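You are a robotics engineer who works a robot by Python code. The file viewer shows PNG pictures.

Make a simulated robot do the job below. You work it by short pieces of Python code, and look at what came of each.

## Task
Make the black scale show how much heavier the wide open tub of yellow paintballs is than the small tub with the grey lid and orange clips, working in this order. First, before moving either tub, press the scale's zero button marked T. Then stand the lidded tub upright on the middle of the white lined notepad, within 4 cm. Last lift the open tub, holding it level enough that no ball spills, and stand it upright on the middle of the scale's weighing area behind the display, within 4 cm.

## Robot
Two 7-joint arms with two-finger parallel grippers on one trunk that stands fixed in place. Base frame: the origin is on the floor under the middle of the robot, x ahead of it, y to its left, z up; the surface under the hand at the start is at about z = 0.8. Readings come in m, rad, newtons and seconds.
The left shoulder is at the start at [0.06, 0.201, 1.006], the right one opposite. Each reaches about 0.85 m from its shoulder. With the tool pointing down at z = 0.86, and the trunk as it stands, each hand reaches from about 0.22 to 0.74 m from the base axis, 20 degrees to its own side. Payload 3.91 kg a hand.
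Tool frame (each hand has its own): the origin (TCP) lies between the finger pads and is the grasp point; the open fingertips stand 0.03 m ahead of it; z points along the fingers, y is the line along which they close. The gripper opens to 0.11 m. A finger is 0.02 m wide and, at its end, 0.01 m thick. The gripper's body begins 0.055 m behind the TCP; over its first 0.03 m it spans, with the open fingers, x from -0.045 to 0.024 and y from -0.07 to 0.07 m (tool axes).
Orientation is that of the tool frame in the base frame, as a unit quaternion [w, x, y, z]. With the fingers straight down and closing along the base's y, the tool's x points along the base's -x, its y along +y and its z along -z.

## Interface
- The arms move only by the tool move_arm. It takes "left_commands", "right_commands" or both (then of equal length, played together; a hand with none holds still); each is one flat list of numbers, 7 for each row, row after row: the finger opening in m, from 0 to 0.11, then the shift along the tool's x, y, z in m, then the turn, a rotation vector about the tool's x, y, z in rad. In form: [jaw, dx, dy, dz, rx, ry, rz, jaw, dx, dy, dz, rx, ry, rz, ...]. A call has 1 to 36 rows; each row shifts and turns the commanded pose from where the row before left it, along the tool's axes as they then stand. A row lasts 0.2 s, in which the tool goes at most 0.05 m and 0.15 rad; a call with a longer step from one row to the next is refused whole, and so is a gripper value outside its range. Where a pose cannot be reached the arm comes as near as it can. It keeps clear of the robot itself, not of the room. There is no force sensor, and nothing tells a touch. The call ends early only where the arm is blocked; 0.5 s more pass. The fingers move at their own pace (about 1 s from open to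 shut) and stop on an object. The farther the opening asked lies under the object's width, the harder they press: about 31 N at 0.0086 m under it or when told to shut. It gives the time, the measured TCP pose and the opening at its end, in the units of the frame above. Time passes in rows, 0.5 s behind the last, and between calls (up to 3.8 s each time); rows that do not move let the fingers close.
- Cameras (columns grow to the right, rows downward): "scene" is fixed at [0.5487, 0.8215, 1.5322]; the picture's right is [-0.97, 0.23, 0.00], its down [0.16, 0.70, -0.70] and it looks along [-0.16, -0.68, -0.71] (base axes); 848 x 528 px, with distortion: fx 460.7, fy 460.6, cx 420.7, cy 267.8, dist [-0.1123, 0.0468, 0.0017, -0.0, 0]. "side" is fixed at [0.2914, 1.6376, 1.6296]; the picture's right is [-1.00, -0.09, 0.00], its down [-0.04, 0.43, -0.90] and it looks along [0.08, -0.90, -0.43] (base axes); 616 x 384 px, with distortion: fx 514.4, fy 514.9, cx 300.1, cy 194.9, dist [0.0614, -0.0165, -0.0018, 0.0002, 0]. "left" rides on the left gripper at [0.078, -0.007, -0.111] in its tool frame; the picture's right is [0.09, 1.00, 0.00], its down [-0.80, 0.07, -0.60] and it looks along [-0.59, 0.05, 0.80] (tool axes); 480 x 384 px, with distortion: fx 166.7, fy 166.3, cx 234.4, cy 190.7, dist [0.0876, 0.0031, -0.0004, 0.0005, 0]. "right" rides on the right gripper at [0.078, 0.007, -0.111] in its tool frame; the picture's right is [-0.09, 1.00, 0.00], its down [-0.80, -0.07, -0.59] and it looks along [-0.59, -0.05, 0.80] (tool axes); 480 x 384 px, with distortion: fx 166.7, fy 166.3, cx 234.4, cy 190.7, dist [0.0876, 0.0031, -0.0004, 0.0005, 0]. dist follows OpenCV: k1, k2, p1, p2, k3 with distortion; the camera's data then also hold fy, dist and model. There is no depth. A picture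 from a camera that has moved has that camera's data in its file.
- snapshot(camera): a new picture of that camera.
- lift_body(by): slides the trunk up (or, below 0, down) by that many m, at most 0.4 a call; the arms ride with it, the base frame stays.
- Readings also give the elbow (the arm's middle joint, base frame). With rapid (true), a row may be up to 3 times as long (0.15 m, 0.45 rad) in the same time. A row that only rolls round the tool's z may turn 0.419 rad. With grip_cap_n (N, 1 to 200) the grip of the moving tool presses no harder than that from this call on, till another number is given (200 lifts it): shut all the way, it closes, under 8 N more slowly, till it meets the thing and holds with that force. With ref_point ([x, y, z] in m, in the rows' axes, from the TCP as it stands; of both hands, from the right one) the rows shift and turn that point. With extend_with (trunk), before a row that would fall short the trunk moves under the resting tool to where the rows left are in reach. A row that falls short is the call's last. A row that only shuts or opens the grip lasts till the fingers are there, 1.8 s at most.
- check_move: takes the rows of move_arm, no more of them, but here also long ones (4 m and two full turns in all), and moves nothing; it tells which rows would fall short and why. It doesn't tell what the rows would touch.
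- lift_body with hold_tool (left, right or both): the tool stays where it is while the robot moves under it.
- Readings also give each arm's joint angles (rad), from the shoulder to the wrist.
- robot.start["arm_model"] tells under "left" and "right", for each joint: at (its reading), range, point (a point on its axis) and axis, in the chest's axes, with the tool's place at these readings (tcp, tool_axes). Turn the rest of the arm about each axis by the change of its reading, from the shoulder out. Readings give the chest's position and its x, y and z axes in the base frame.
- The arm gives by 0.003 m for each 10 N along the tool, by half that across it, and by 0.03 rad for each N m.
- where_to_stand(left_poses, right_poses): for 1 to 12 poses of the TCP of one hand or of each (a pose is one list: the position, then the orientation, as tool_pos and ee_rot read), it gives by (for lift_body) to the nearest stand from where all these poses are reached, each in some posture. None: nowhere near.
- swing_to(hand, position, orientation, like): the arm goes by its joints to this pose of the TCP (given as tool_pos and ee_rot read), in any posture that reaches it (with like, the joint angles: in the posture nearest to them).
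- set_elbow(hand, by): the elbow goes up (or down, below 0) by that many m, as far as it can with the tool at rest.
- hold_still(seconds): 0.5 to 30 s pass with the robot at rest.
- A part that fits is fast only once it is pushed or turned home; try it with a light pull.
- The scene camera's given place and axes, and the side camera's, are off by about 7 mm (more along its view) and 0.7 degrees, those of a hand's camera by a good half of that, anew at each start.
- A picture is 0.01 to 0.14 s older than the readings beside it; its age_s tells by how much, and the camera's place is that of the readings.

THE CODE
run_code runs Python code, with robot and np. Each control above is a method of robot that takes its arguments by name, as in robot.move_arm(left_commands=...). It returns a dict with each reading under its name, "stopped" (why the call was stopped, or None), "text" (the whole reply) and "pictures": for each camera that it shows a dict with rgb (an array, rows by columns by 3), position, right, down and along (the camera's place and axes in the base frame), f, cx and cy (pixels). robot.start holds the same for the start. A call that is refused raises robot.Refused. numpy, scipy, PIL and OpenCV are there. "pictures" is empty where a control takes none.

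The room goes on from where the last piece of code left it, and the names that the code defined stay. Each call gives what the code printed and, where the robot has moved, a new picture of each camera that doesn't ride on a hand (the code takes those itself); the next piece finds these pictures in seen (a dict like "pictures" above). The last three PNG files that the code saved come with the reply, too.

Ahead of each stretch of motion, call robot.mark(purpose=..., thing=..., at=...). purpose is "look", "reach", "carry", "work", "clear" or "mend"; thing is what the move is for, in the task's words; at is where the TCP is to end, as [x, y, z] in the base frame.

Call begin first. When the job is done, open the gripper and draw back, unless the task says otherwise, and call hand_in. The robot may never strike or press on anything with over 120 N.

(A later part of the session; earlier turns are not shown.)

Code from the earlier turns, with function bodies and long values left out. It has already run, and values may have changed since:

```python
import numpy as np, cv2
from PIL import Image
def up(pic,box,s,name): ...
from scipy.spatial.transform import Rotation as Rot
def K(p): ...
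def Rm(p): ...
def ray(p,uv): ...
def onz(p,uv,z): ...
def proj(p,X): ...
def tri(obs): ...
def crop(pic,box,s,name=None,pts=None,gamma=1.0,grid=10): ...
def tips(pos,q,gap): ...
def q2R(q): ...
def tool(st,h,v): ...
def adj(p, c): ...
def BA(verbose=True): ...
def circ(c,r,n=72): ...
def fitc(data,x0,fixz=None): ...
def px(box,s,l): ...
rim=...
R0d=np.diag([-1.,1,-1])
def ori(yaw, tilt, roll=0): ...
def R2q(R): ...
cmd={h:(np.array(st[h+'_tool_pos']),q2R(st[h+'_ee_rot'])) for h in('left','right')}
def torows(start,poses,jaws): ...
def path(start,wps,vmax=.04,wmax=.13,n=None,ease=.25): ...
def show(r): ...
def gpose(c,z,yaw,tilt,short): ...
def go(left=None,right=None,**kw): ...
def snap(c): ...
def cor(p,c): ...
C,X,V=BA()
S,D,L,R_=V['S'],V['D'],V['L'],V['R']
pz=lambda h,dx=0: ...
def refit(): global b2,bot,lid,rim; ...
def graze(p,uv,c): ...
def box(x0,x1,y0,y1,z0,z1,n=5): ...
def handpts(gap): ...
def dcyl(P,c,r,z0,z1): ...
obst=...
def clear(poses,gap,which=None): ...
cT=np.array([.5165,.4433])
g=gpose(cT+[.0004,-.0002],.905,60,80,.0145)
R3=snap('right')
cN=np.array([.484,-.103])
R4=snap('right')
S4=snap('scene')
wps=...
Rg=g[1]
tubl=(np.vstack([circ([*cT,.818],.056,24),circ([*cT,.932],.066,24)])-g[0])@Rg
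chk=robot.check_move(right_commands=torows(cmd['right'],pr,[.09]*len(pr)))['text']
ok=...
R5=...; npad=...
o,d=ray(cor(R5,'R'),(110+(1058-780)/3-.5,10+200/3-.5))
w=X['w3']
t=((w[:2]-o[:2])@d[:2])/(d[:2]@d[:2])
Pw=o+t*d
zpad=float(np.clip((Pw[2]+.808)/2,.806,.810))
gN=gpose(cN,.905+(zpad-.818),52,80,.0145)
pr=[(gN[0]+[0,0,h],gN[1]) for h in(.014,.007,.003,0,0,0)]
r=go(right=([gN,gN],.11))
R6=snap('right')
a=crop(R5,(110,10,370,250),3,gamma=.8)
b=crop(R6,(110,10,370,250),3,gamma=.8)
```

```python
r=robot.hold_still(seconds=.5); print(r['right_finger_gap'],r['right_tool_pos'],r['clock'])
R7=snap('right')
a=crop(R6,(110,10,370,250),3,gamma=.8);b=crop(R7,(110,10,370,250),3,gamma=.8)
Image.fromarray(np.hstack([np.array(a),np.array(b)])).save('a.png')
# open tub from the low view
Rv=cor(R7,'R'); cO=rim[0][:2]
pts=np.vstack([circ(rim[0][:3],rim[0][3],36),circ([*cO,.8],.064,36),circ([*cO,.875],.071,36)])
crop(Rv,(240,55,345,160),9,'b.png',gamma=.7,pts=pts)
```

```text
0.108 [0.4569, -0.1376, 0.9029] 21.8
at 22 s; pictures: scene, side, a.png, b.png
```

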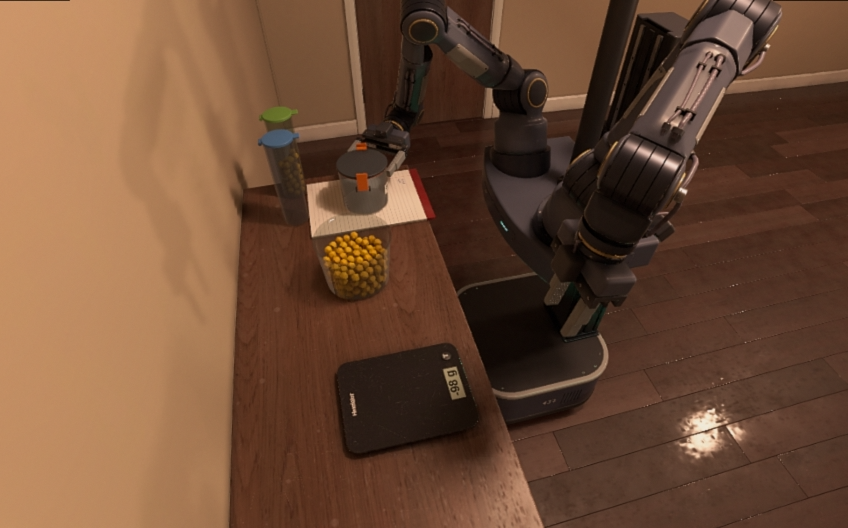

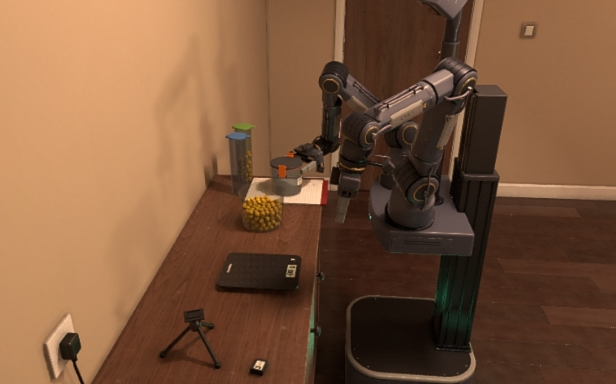

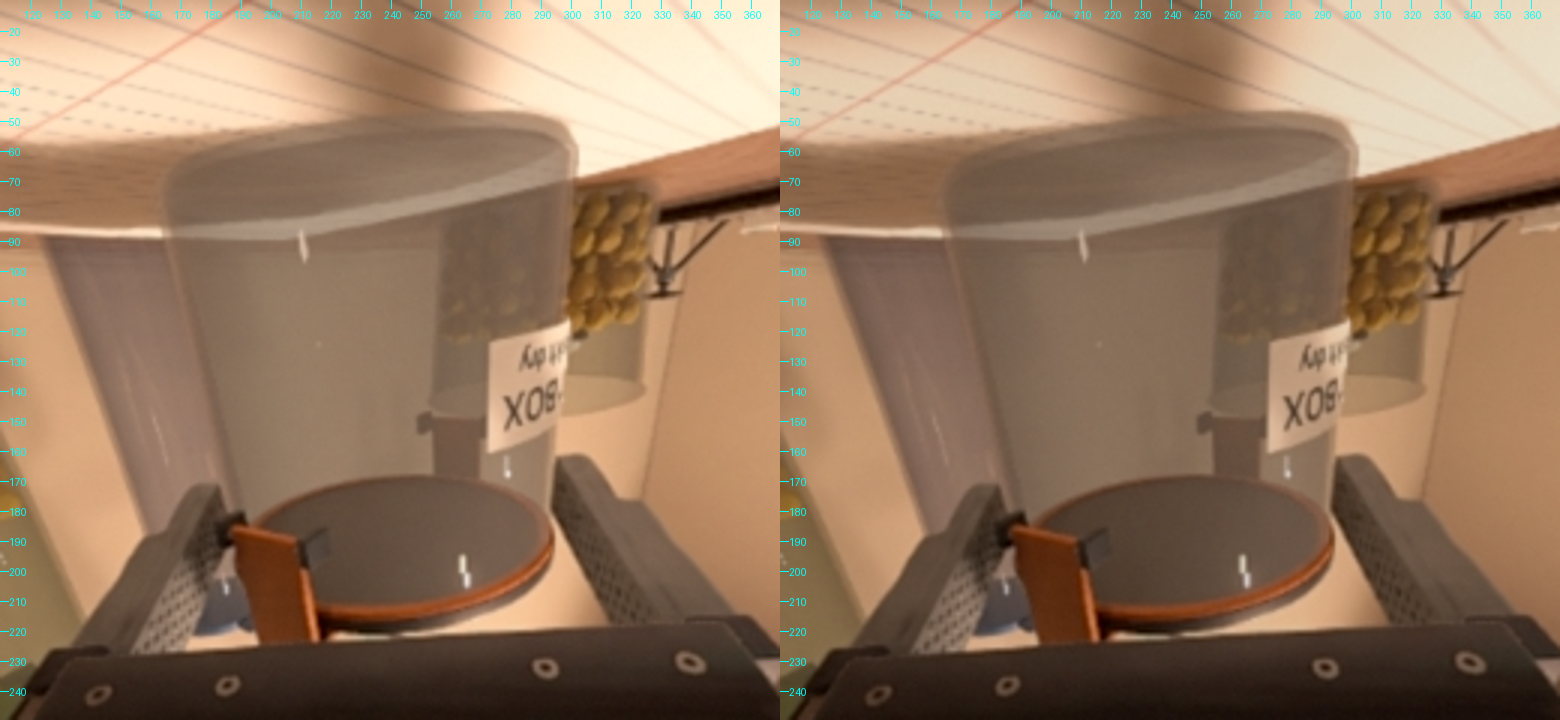

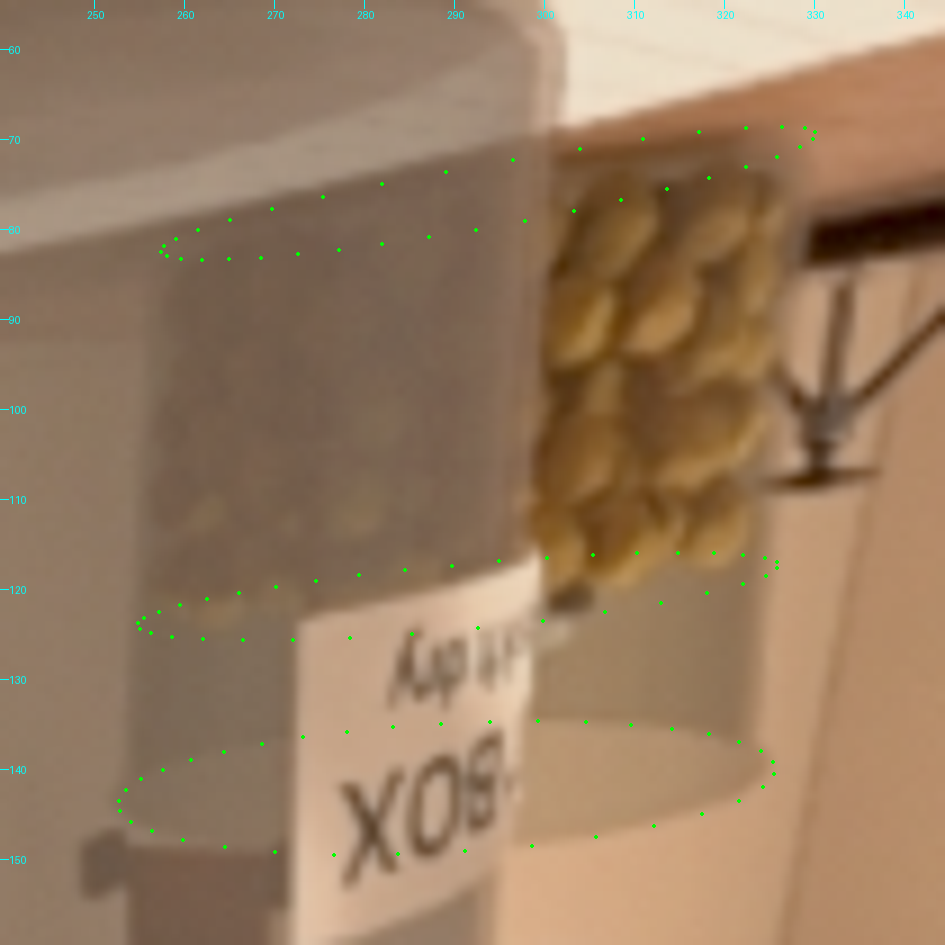

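```python
r=go(right=([gN],.11),grip_cap_n=200)
print(r['text'])
```

```text
right rows 1 pos [0.4569, -0.1376, 0.9029] err mm [0.  0.1 3.7] rot err deg [ 0.27 -0.21 -0.14] gap 0.108 q [-0.386, 0.981, -0.969, 2.197, -1.114, -1.724, 0.297] elbow [0.321, -0.1678, 1.2208]
stopped None t 22.1 chest [-0.0003, 0.0012, 1.0058]
clock: 22.1
left_tool_pos: [0.2804, 0.4902, 1.0509]
left_ee_rot: [0.089, 0.002, 0.996, 0.001]
left_finger_gap: 0.0453
left_joint angles: [0.372, -0.166, -0.351, 1.737, -0.206, 1.196, -0.724]
left_elbow: [0.0085, 0.2981, 1.3248]
right_tool_pos: [0.4569, -0.1376, 0.9029]
right_ee_rot: [0.58, -0.334, 0.687, 0.282]
right_finger_gap: 0.108
right_joint angles: [-0.386, 0.981, -0.969, 2.197, -1.114, -1.724, 0.297]
right_elbow: [0.321, -0.1678, 1.2208]
right joints allow a turn about the tool's z of: [2.793, -3.491]
trunk travel left (down, up): [-0.45, 0.14]
chest position: [-0.0003, 0.0012, 1.0058]
chest axes: [[1.0, 0.0, -0.001], [0.0, 1.0, -0.0007], [0.001, 0.0007, 1.0]]
at 22 s; pictures: scene, side
```

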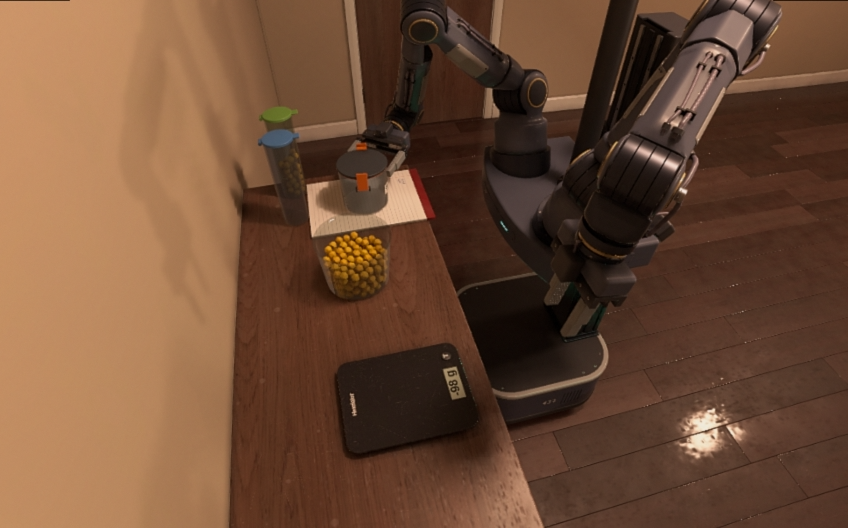

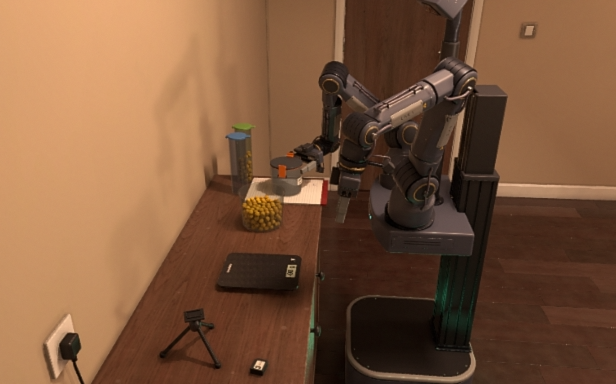

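```python
dN=np.array([np.cos(np.radians(52)),np.sin(np.radians(52)),0])
r=go(right=([(gN[0]-dN*s+[0,0,h],gN[1]) for s,h in((.002,.0003),(.005,.0007),(.007,.001))],.11))
R8=snap('right');S8=snap('scene')
a=crop(R7,(110,10,370,250),3,gamma=.8);b=crop(R8,(110,10,370,250),3,gamma=.8)
Image.fromarray(np.hstack([np.array(a),np.array(b)])).save('a.png')
pts=np.vstack([npad,circ([*cN,.808],.055,24),circ([*cN,.922],.059,24)])
crop(cor(S8,'S'),(270,100,470,270),5,'b.png',gamma=.8,pts=pts)
```

```text
right rows 3 pos [0.452, -0.1439, 0.9017] err mm [-0.6 -0.7  1.5] rot err deg [ 0.07  0.05 -0.08] gap 0.108 q [-0.339, 0.937, -0.932, 2.203, -1.161, -1.689, 0.267] elbow [0.3163, -0.1856, 1.2244]
stopped None t 23.2 chest [-0.0002, 0.0012, 1.0061]
at 23 s; pictures: scene, side, a.png, b.png
```

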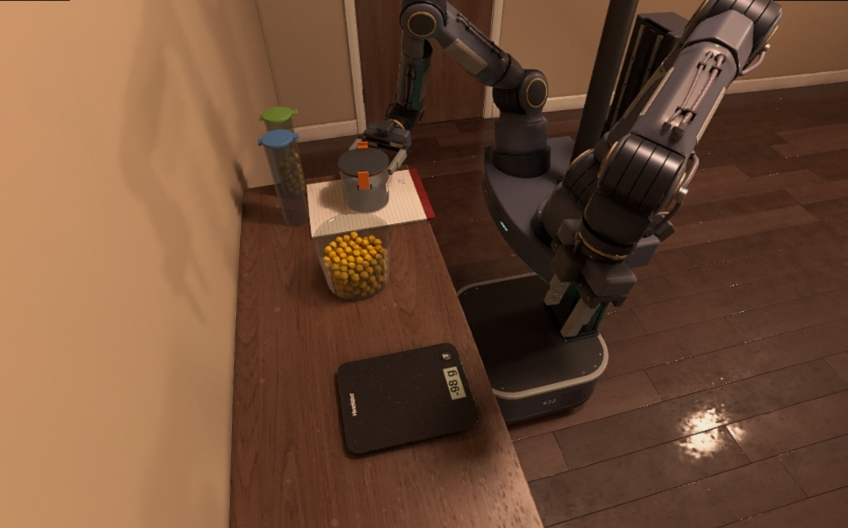

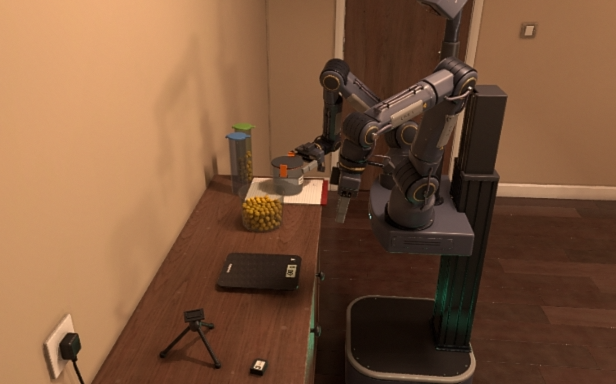

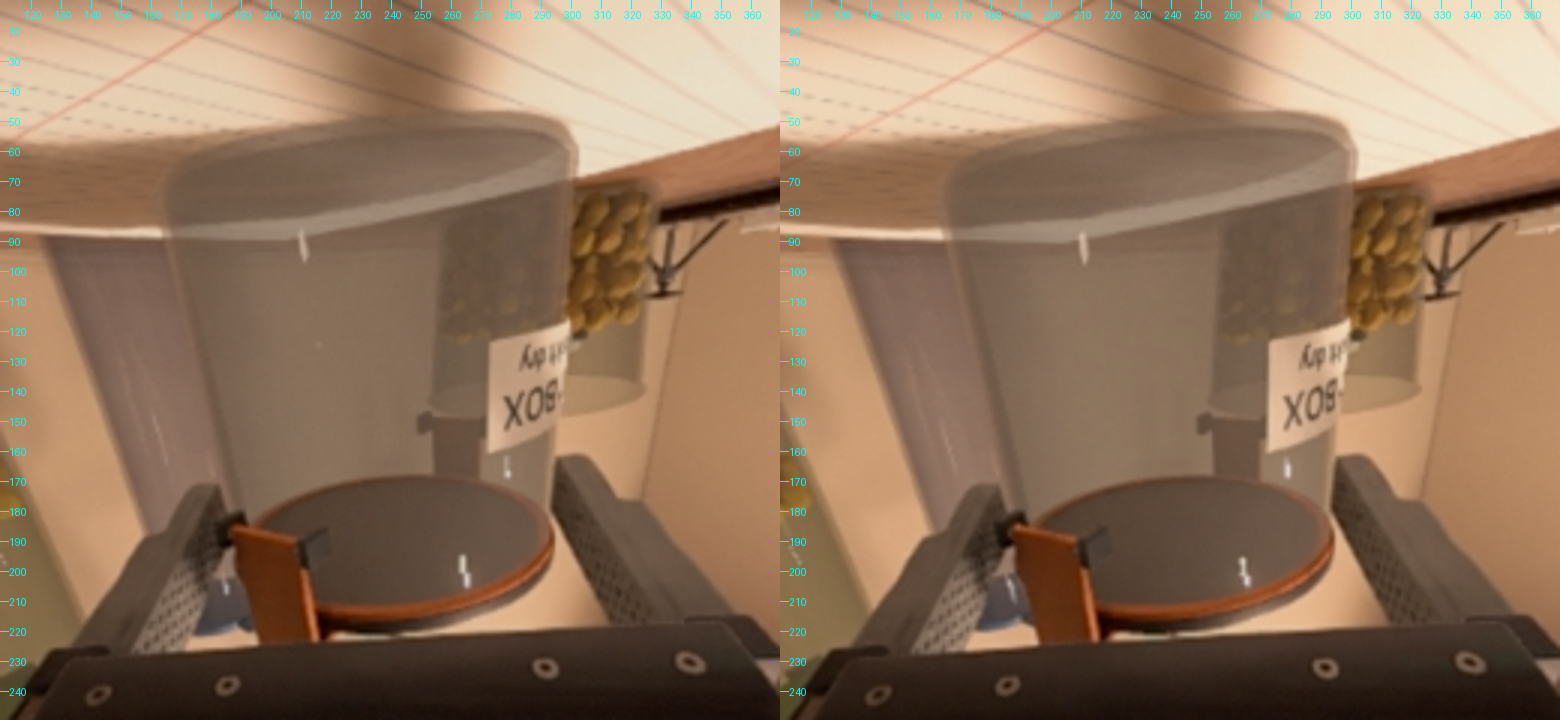

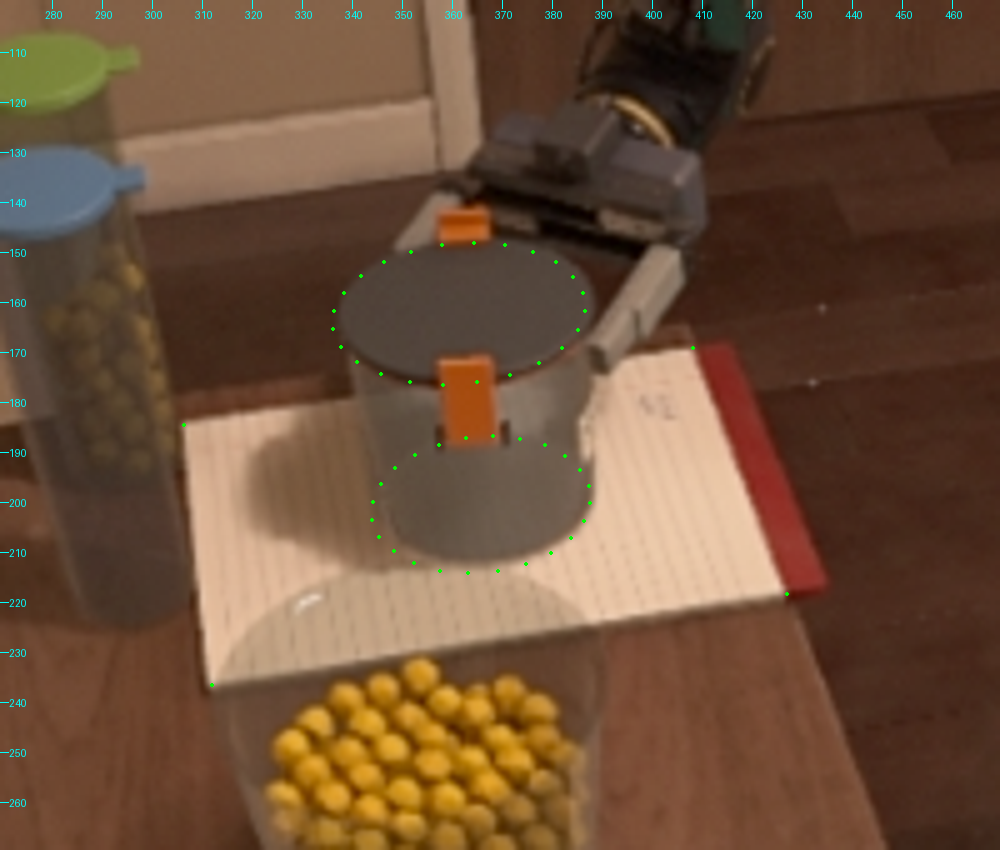

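```python
robot.mark(purpose='mend',thing='small tub with the grey lid and orange clips',at=cmd['right'][0].tolist())
h0=(cmd['right'][0]-[0,0,.001],cmd['right'][1])
r=go(right=([h0,h0],.097))
if r['right_finger_gap']<.1068:
    r=go(right=([h0,h0],.11))
R9=snap('right')
a=crop(R8,(110,10,370,250),3,gamma=.8);b=crop(R9,(110,10,370,250),3,gamma=.8)
Image.fromarray(np.hstack([np.array(a),np.array(b)])).save('a.png')
```

```text
right rows 2 pos [0.452, -0.1439, 0.9015] err mm [-0.6 -0.7  2.3] rot err deg [ 0.29 -0.21  0.  ] gap 0.1077 q [-0.335, 0.941, -0.929, 2.203, -1.161, -1.695, 0.264] elbow [0.3164, -0.1862, 1.2246]
stopped None t 23.8 chest [-0.0003, 0.0012, 1.0061]
at 24 s; pictures: scene, side, a.png
```

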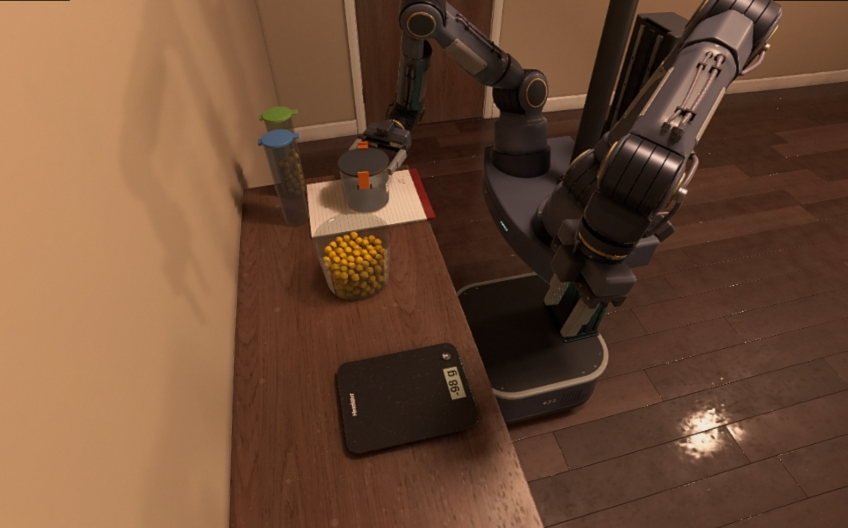

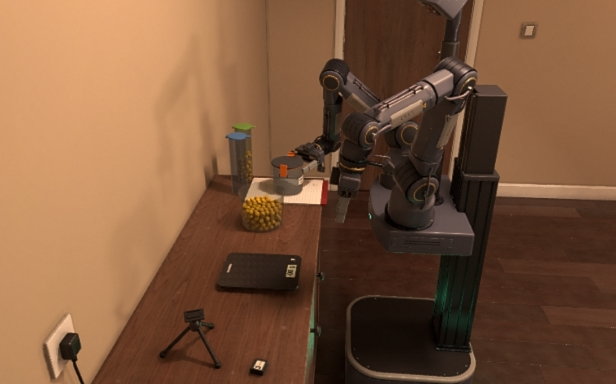

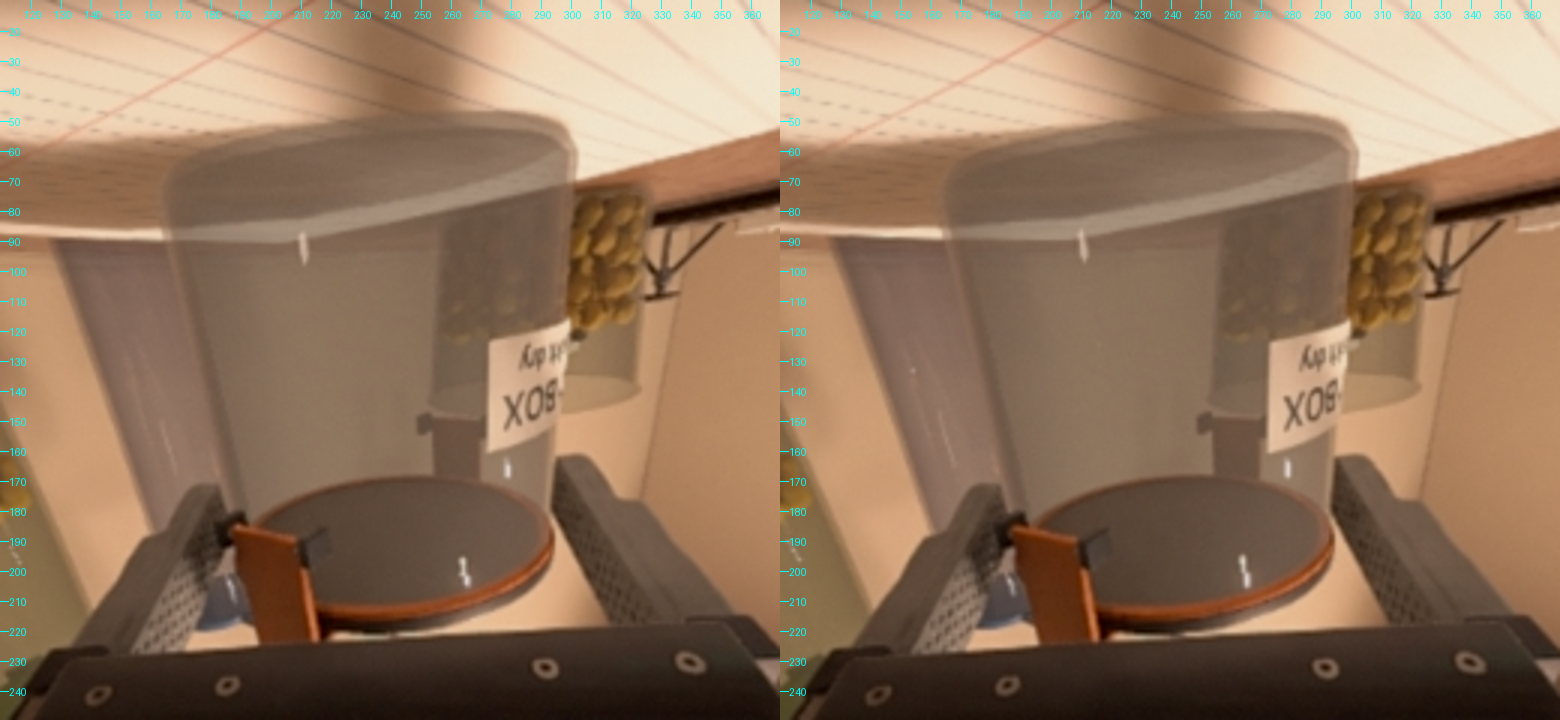

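```python
r=robot.hold_still(seconds=.5); print(r['right_finger_gap'],r['right_tool_pos'],r['clock'])
r=go(right=([h0,h0,h0],.11))
R9=snap('right')
a=crop(R8,(110,10,370,250),3,gamma=.8);b=crop(R9,(110,10,370,250),3,gamma=.8)
Image.fromarray(np.hstack([np.array(a),np.array(b)])).save('a.png')
```

```text
0.1077 [0.452, -0.1439, 0.9015] 24.3
right rows 3 pos [0.4521, -0.1451, 0.9009] err mm [-0.5 -1.9  1.7] rot err deg [ 0.36 -0.17  0.07] gap 0.1097 q [-0.332, 0.944, -0.927, 2.203, -1.159, -1.696, 0.26] elbow [0.3197, -0.1863, 1.2219]
stopped None t 25.1 chest [-0.0001, 0.0011, 1.006]
at 25 s; pictures: scene, side, a.png
```

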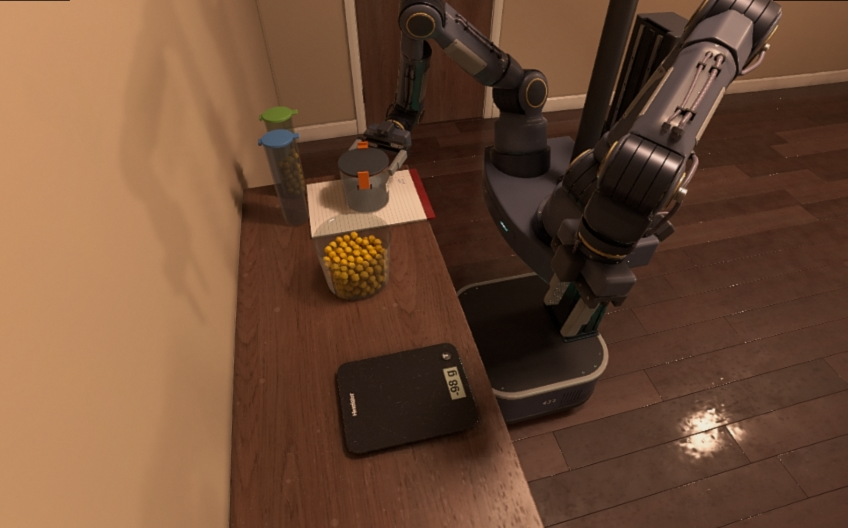

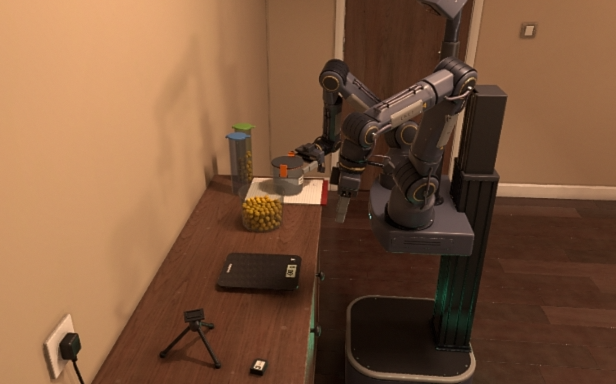

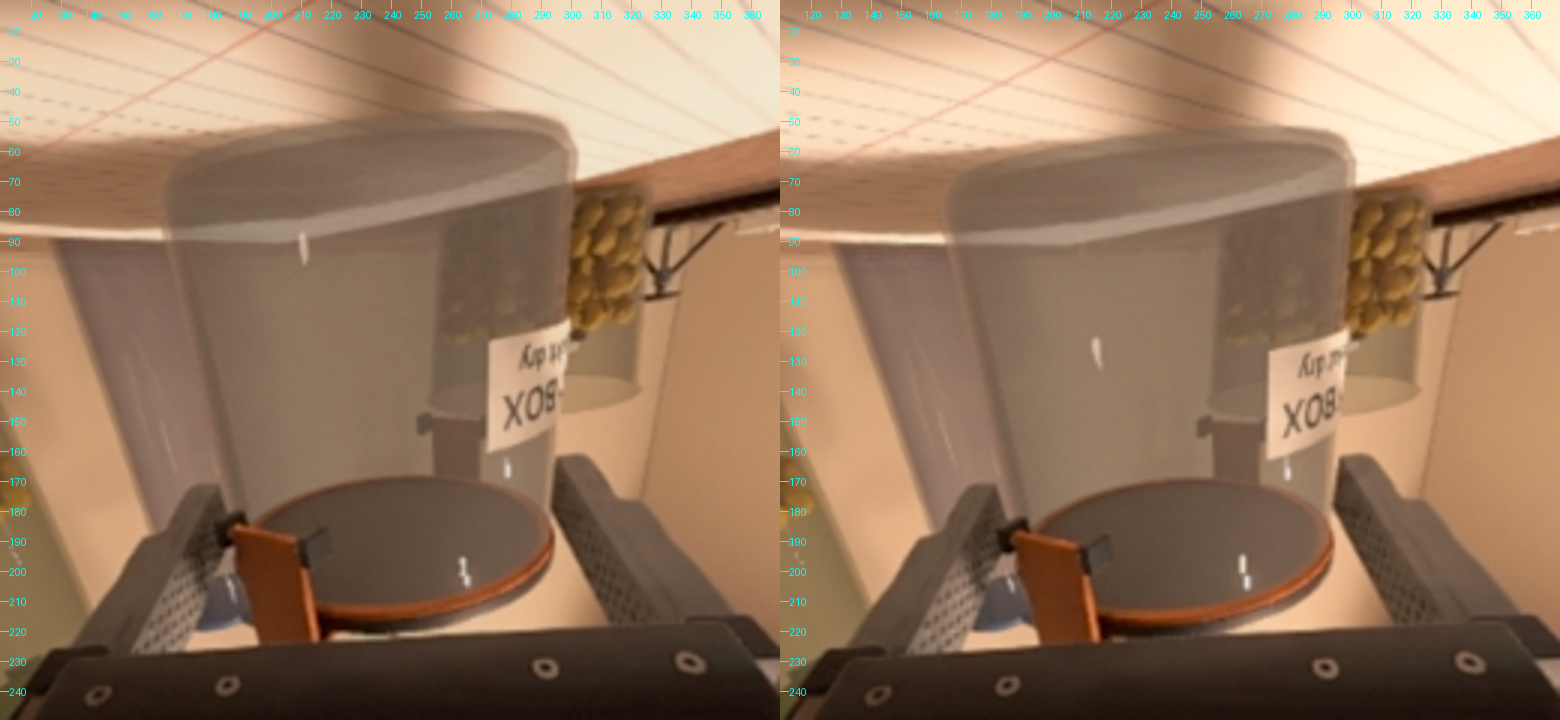

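```python
def raycyl(p,uv,c,rr,far=True):
    o,d=ray(p,uv); a=d[:2]@d[:2]; b=2*d[:2]@(o[:2]-c); cc=(o[:2]-c)@(o[:2]-c)-rr**2; D_=b*b-4*a*cc
    if D_<0: return None
    return o+d*(-b+(1 if far else -1)*np.sqrt(D_))/(2*a)
for uv in px((295,195),9,[(533,360),(463,385),(397,403),(342,447),(690,388),(745,422)]):
    P=raycyl(S,uv,cO,.0605); print('S',None if P is None else (P.round(4),np.degrees(np.arctan2(*(P[:2]-cO)[::-1])).round()))
for uv in px((230,135),11,[(327,652),(415,657),(493,655),(275,622),(600,598),(652,557)]):
    P=raycyl(R_,uv,cO,.0605); print('R',None if P is None else (P.round(4),np.degrees(np.arctan2(*(P[:2]-cO)[::-1])).round()))
# the low view: rings at several heights
Rv=cor(R9,'R')
crop(Rv,(240,95,335,155),12,'a.png',gamma=.7,pts=np.vstack([circ([*cO,.878],.062,36),circ(rim[0][:3],rim[0][3],36)]))
crop(V['L1'],(0,120,140,290),7,'b.png',gamma=.8,pts=np.vstack([circ([*cO,.878],.062,36),circ(rim[0][:3],rim[0][3],72),circ([*cO,.8],.063,36)]))
for uv in px((240,55),9,[(755,700),(768,600),(790,400),(805,220)]): print('wall',graze(cor(R7,'R'),uv,cO))
for uv in px((240,55),9,[(128,760),(137,600),(148,400)]): print('wall',graze(cor(R7,'R'),uv,cO))
for uv in px((225,170),12,[(177,340),(200,500),(215,620),(710,330),(703,400),(695,560)]): print('wallD',graze(D,uv,cO))
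```

```text
S (array([0.5323, 0.0854, 0.8695]), np.float64(-96.0))
S (array([0.5495, 0.086 , 0.8658]), np.float64(-80.0))
S (array([0.5654, 0.0911, 0.8683]), np.float64(-64.0))
S (array([0.5795, 0.1007, 0.8663]), np.float64(-48.0))
S (array([0.4976, 0.1014, 0.8671]), np.float64(-133.0))
S (array([0.4869, 0.1148, 0.866 ]), np.float64(-149.0))
R (array([0.592 , 0.1163, 0.8656]), np.float64(-29.0))
R (array([0.5993, 0.1407, 0.8613]), np.float64(-5.0))
R (array([0.5975, 0.1608, 0.8651]), np.float64(15.0))
R (array([0.5818, 0.1028, 0.864 ]), np.float64(-45.0))
R (array([0.5821, 0.188 , 0.8636]), np.float64(45.0))
R (array([0.5674, 0.1989, 0.8672]), np.float64(62.0))
wall (np.float64(0.0709), np.float64(0.902))
wall (np.float64(0.0701), np.float64(0.882))
wall (np.float64(0.0677), np.float64(0.844))
wall (np.float64(0.0647), np.float64(0.813))
wall (np.float64(0.0743), np.float64(0.907))
wall (np.float64(0.0709), np.float64(0.869))
wall (np.float64(0.0673), np.float64(0.828))
wallD (np.float64(0.0715), np.float64(0.898))
wallD (np.float64(0.0677), np.float64(0.848))
wallD (np.float64(0.0654), np.float64(0.811))
wallD (np.float64(0.0731), np.float64(0.895))
wallD (np.float64(0.0709), np.float64(0.874))
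wallD (np.float64(0.068), np.float64(0.824))
at 25 s; pictures: a.png, b.png
```

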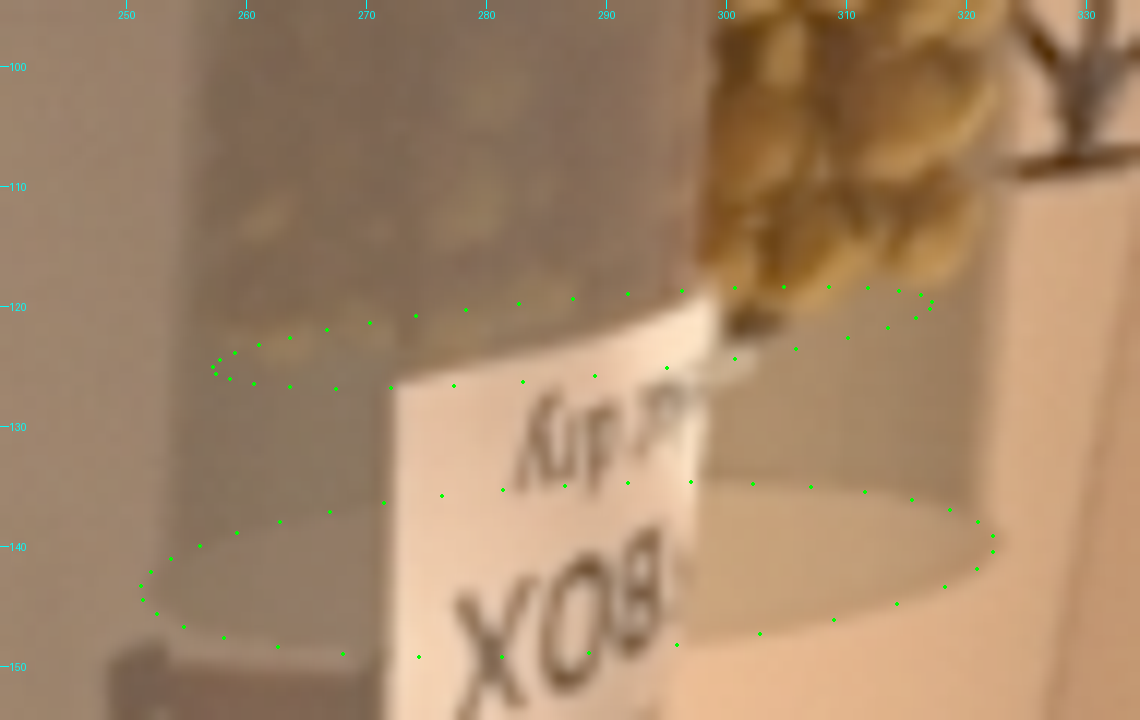

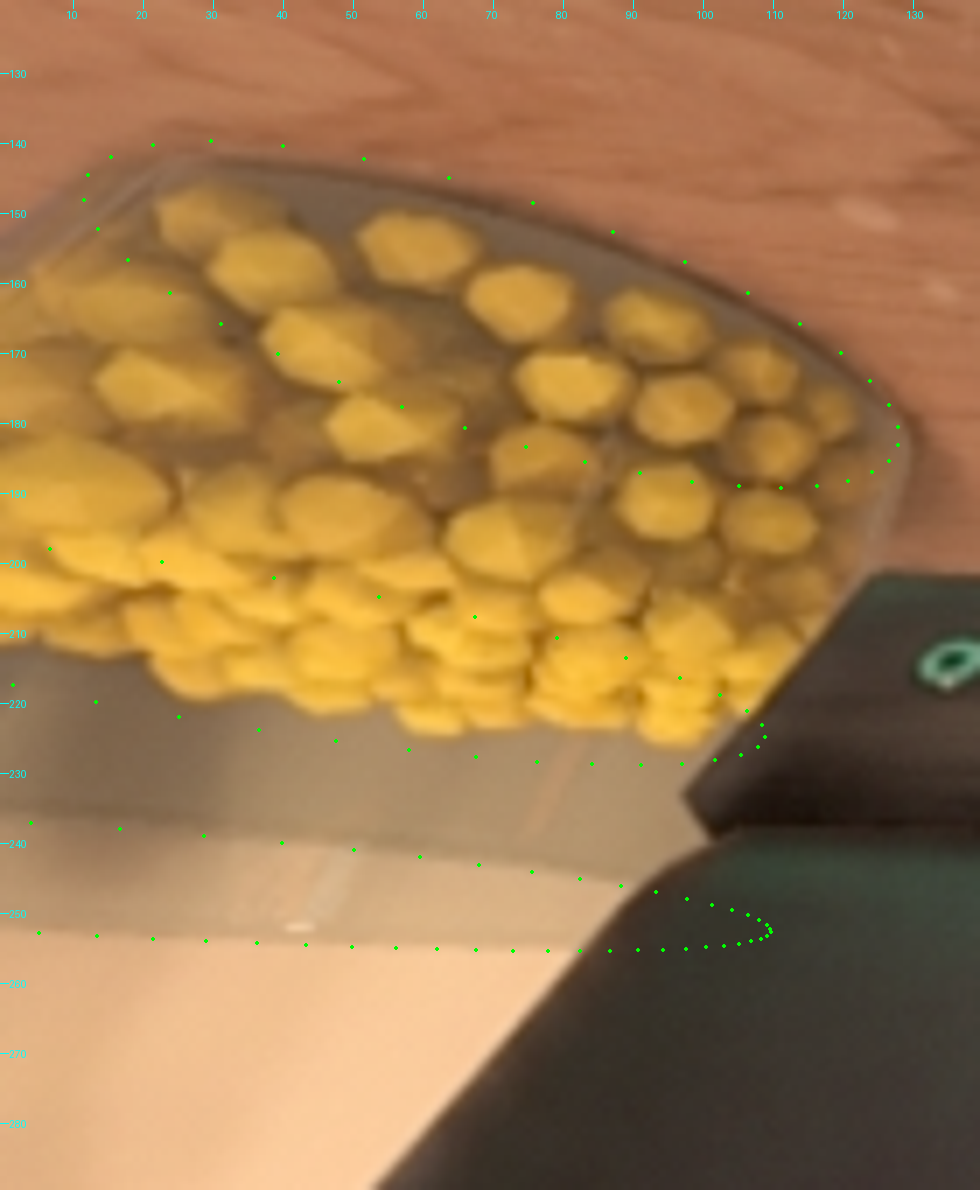

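```python
cN2=cN-dN[:2]*.007
obst['lidded']=(cN2,.06,.808,.937)
p0,Rr=cmd['right']
back=[(p0-dN*.045+[0,0,.006],Rr),(p0-dN*.10+[0,0,.05],ori(50,72))]
pr=path(cmd['right'],back,vmax=.03)
chk=robot.check_move(right_commands=torows(cmd['right'],pr,[.11]*len(pr)))['text'];print(len(pr),chk,clear(pr,.11,['blue','green']))
def rimpose(c,zbase,lean,up=0):
    # fingers straddle the -y wall; tip 0.081 above the tub's base
    R=Rot.from_euler('x',lean,degrees=True).as_matrix()@R0d
    mid=np.array([c[0],c[1]-.0722,zbase+.099]); tip=mid+R[:,2]*(.018-up)
    return (tip-R[:,2]*.03,R)
gO=rimpose(cO,.80,6.5); preO=rimpose(cO,.80,6.5,.058)
print(gO[0],gO[1][:,2],preO[0])
pl=path(cmd['left'],[(np.array([.49,.16,1.03]),preO[1]),preO])
chk2=robot.check_move(left_commands=torows(cmd['left'],pl+[gO,rimpose((.517,.4445),.85,10)],[.045]*(len(pl)+2)))['text'];print(len(pl),chk2,clear(pl,.045))
if chk.startswith('every'):
    robot.mark(purpose='clear',thing='small tub with the grey lid and orange clips',at=pr[-1][0].tolist())
    r=go(right=(pr,.11))
    if chk2.startswith('every') and r['stopped'] is None and clear(pl,.045)['open'][0]>.012:
        robot.mark(purpose='reach',thing='wide open tub of yellow paintballs',at=gO[0].tolist())
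        r=go(left=(pl,.045)); r10=r
        L10=snap('left');S10=snap('scene')
        pts=np.vstack([circ(rim[0][:3],rim[0][3],72),circ([*cO,.8],.063,36),[gO[0]+gO[1]@[x,y,.03] for x in(-.01,.01) for y in(-.0225,.0225)]])
        crop(cor(L10,'L'),(130,70,420,240),4,'a.png',pts=pts,gamma=.8)
        crop(cor(S10,'S'),(270,100,470,310),5,'b.png',gamma=.8,pts=np.vstack([pts,npad]))
```

```text
6 every row is in reach {'blue': (np.float64(0.114), 'fing', 0), 'green': (np.float64(0.097), 'fing', 0)}
[0.53899086 0.07199594 0.91092286] [ 0.          0.11320321 -0.99357186] [0.53899086 0.06543015 0.96855003]
18 every row is in reach {'open': (np.float64(0.021), 'fing', 17), 'lidded': (np.float64(0.089), 'body', 17), 'blue': (np.float64(0.075), 'body', 17), 'green': (np.float64(0.166), 'body', 17), 'table': (np.float64(0.117), 'fing', 17)}
right rows 6 pos [0.3917, -0.2223, 0.9514] err mm [ 0.7 -0.3  2.2] rot err deg [ 0.12  0.01 -0.04] gap 0.1097 q [-0.337, 0.553, -1.196, 2.3, -1.595, -1.518, 0.361] elbow [0.2303, -0.2454, 1.299]
stopped None t 27.3 chest [0.0014, -0.0002, 1.0074]
left rows 18 pos [0.539, 0.0653, 0.9681] err mm [ 0.  -0.1 -0.5] rot err deg [ 0.27 -0.24  0.1 ] gap 0.0453 q [-0.307, 0.791, 0.183, 1.243, -0.562, 1.37, 0.637] elbow [0.29, 0.2176, 1.2576]
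stopped None t 31.9 chest [0.0021, -0.0002, 1.0064]
at 32 s; pictures: scene, side, a.png, b.png
```

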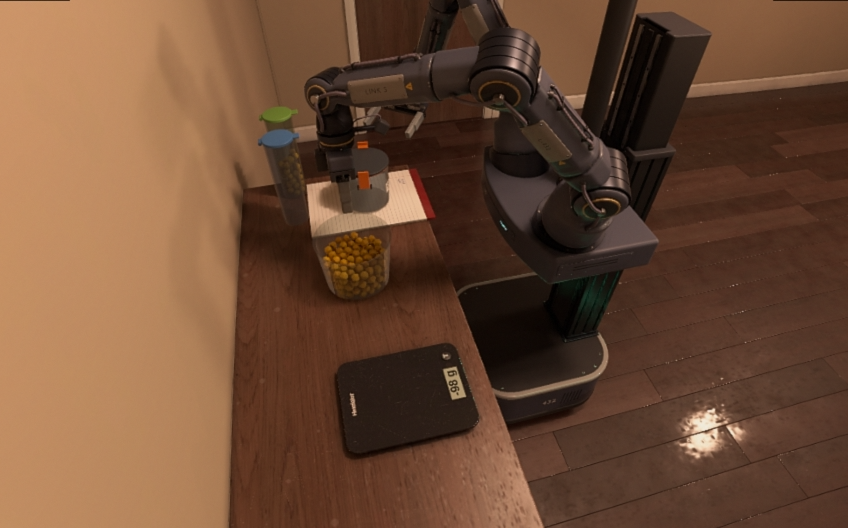

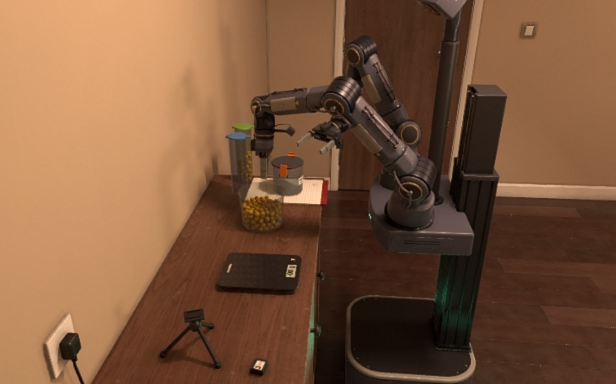

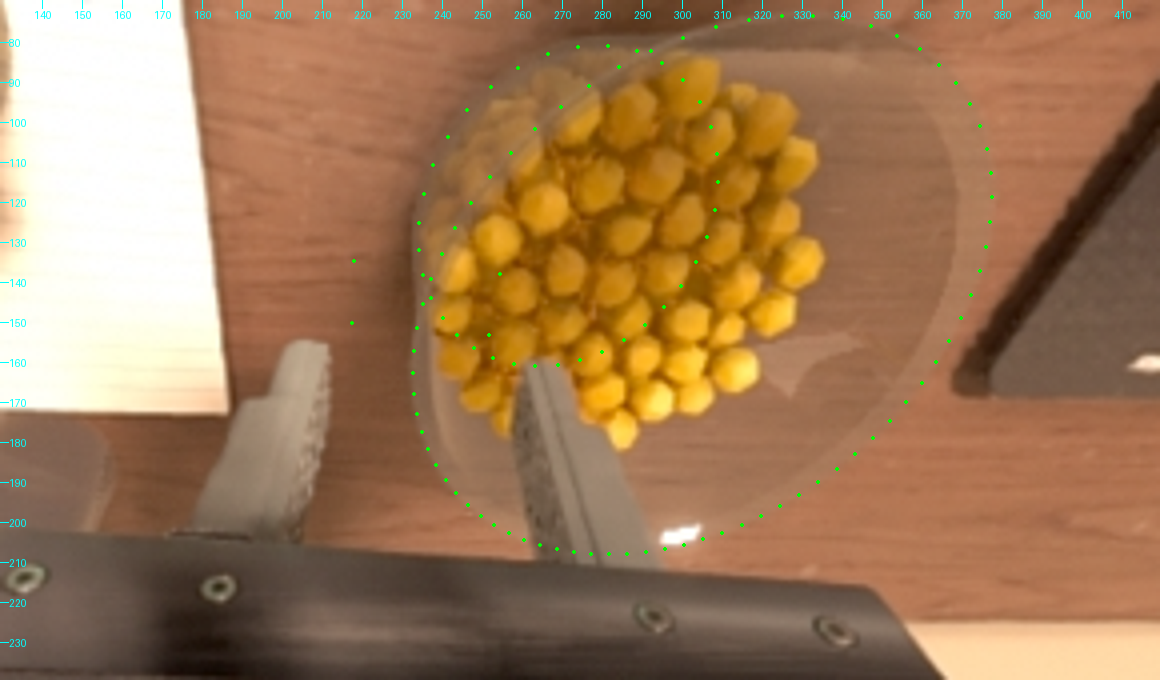

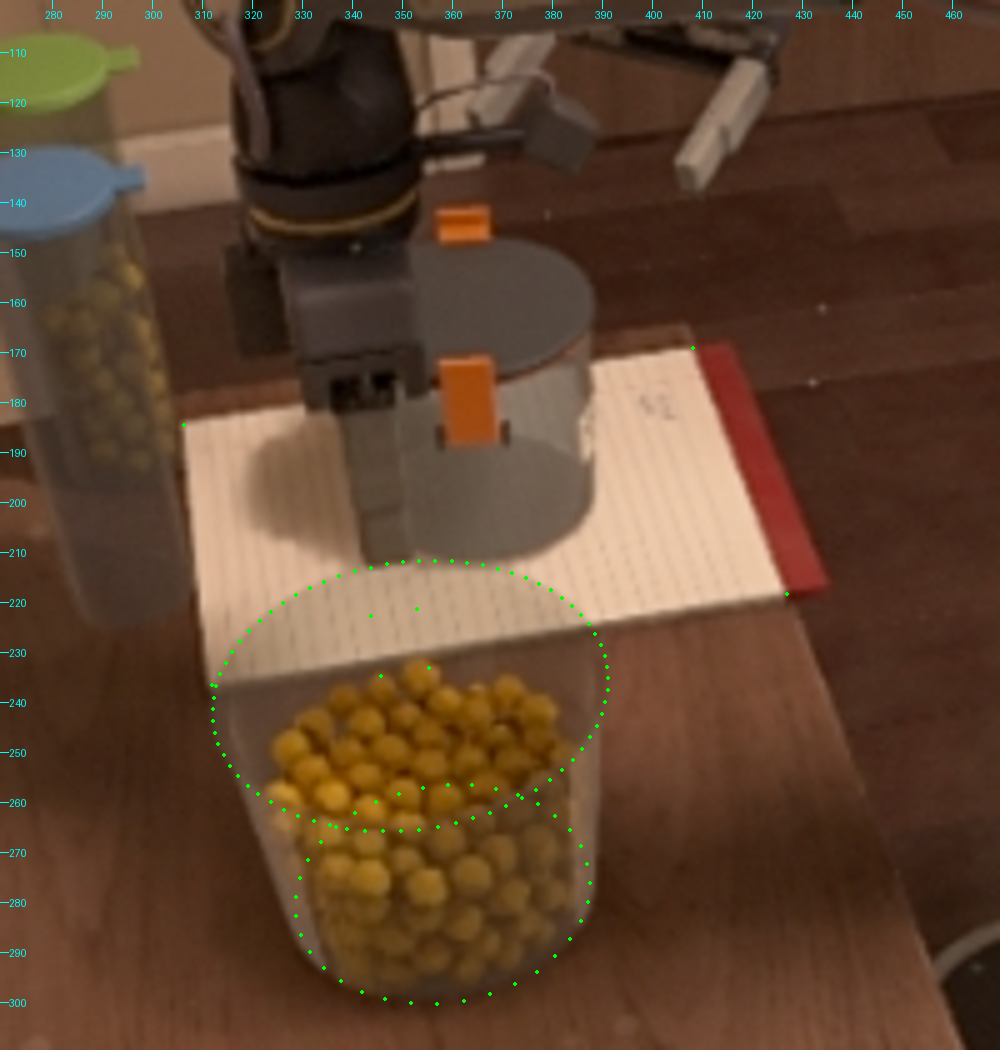

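```python
pl=path(cmd['left'],[gO],n=6,ease=.4)
r=go(left=(pl+[gO,gO],[.045,.04,.035,.03,.03,.03,.03,0.0])); r11=r
L11=snap('left');S11=snap('scene')
a=crop(L11,(150,30,450,240),3,gamma=.8)
a.save('a.png')
if r['stopped'] is None and r['left_finger_gap']<.012 and abs(r['left_tool_pos'][2]-gO[0][2])<.003:
    cS=np.array([.5175,.4445])
    robot.mark(purpose='carry',thing='wide open tub of yellow paintballs',at=rimpose(cS,.818,6.5)[0].tolist())
    r=go(left=([(gO[0]+[0,0,h],gO[1]) for h in(0,.003,.009,.017,.023,.025)],0.0)); r12=r
    L12=snap('left');S12=snap('scene');D12=snap('side')
    b=crop(L12,(150,30,450,240),3,gamma=.8)
    Image.fromarray(np.hstack([np.array(a),np.array(b)])).save('a.png')
    dz=r['left_tool_pos'][2]-r11['left_tool_pos'][2]
    pts=np.vstack([circ(rim[0][:3],rim[0][3],48),circ([*cO,.8],.063,36)])+[0,0,dz]
    crop(cor(S12,'S'),(290,170,420,310),7,'b.png',gamma=.7,pts=pts)
    crop(cor(D12,'D'),(220,150,310,245),10,'c.png',gamma=.7,pts=pts)
```

```text
left rows 8 pos [0.539, 0.0723, 0.9109] err mm [ 0.   0.3 -0. ] rot err deg [0.38 0.11 0.12] gap 0.0048 q [-0.274, 0.846, 0.154, 1.326, -0.586, 1.23, 0.663] elbow [0.3046, 0.2168, 1.2389]
stopped None t 34.4 chest [0.0021, -0.0001, 1.0064]
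left rows 6 pos [0.539, 0.0714, 0.9354] err mm [ 0.  -0.6 -0.5] rot err deg [-0.43 -0.01  0.23] gap 0.0049 q [-0.281, 0.815, 0.164, 1.299, -0.564, 1.281, 0.641] elbow [0.2978, 0.2202, 1.2489]
stopped None t 36.1 chest [0.0026, -0.0001, 1.0063]
at 36 s; pictures: scene, side, a.png, b.png, c.png
```

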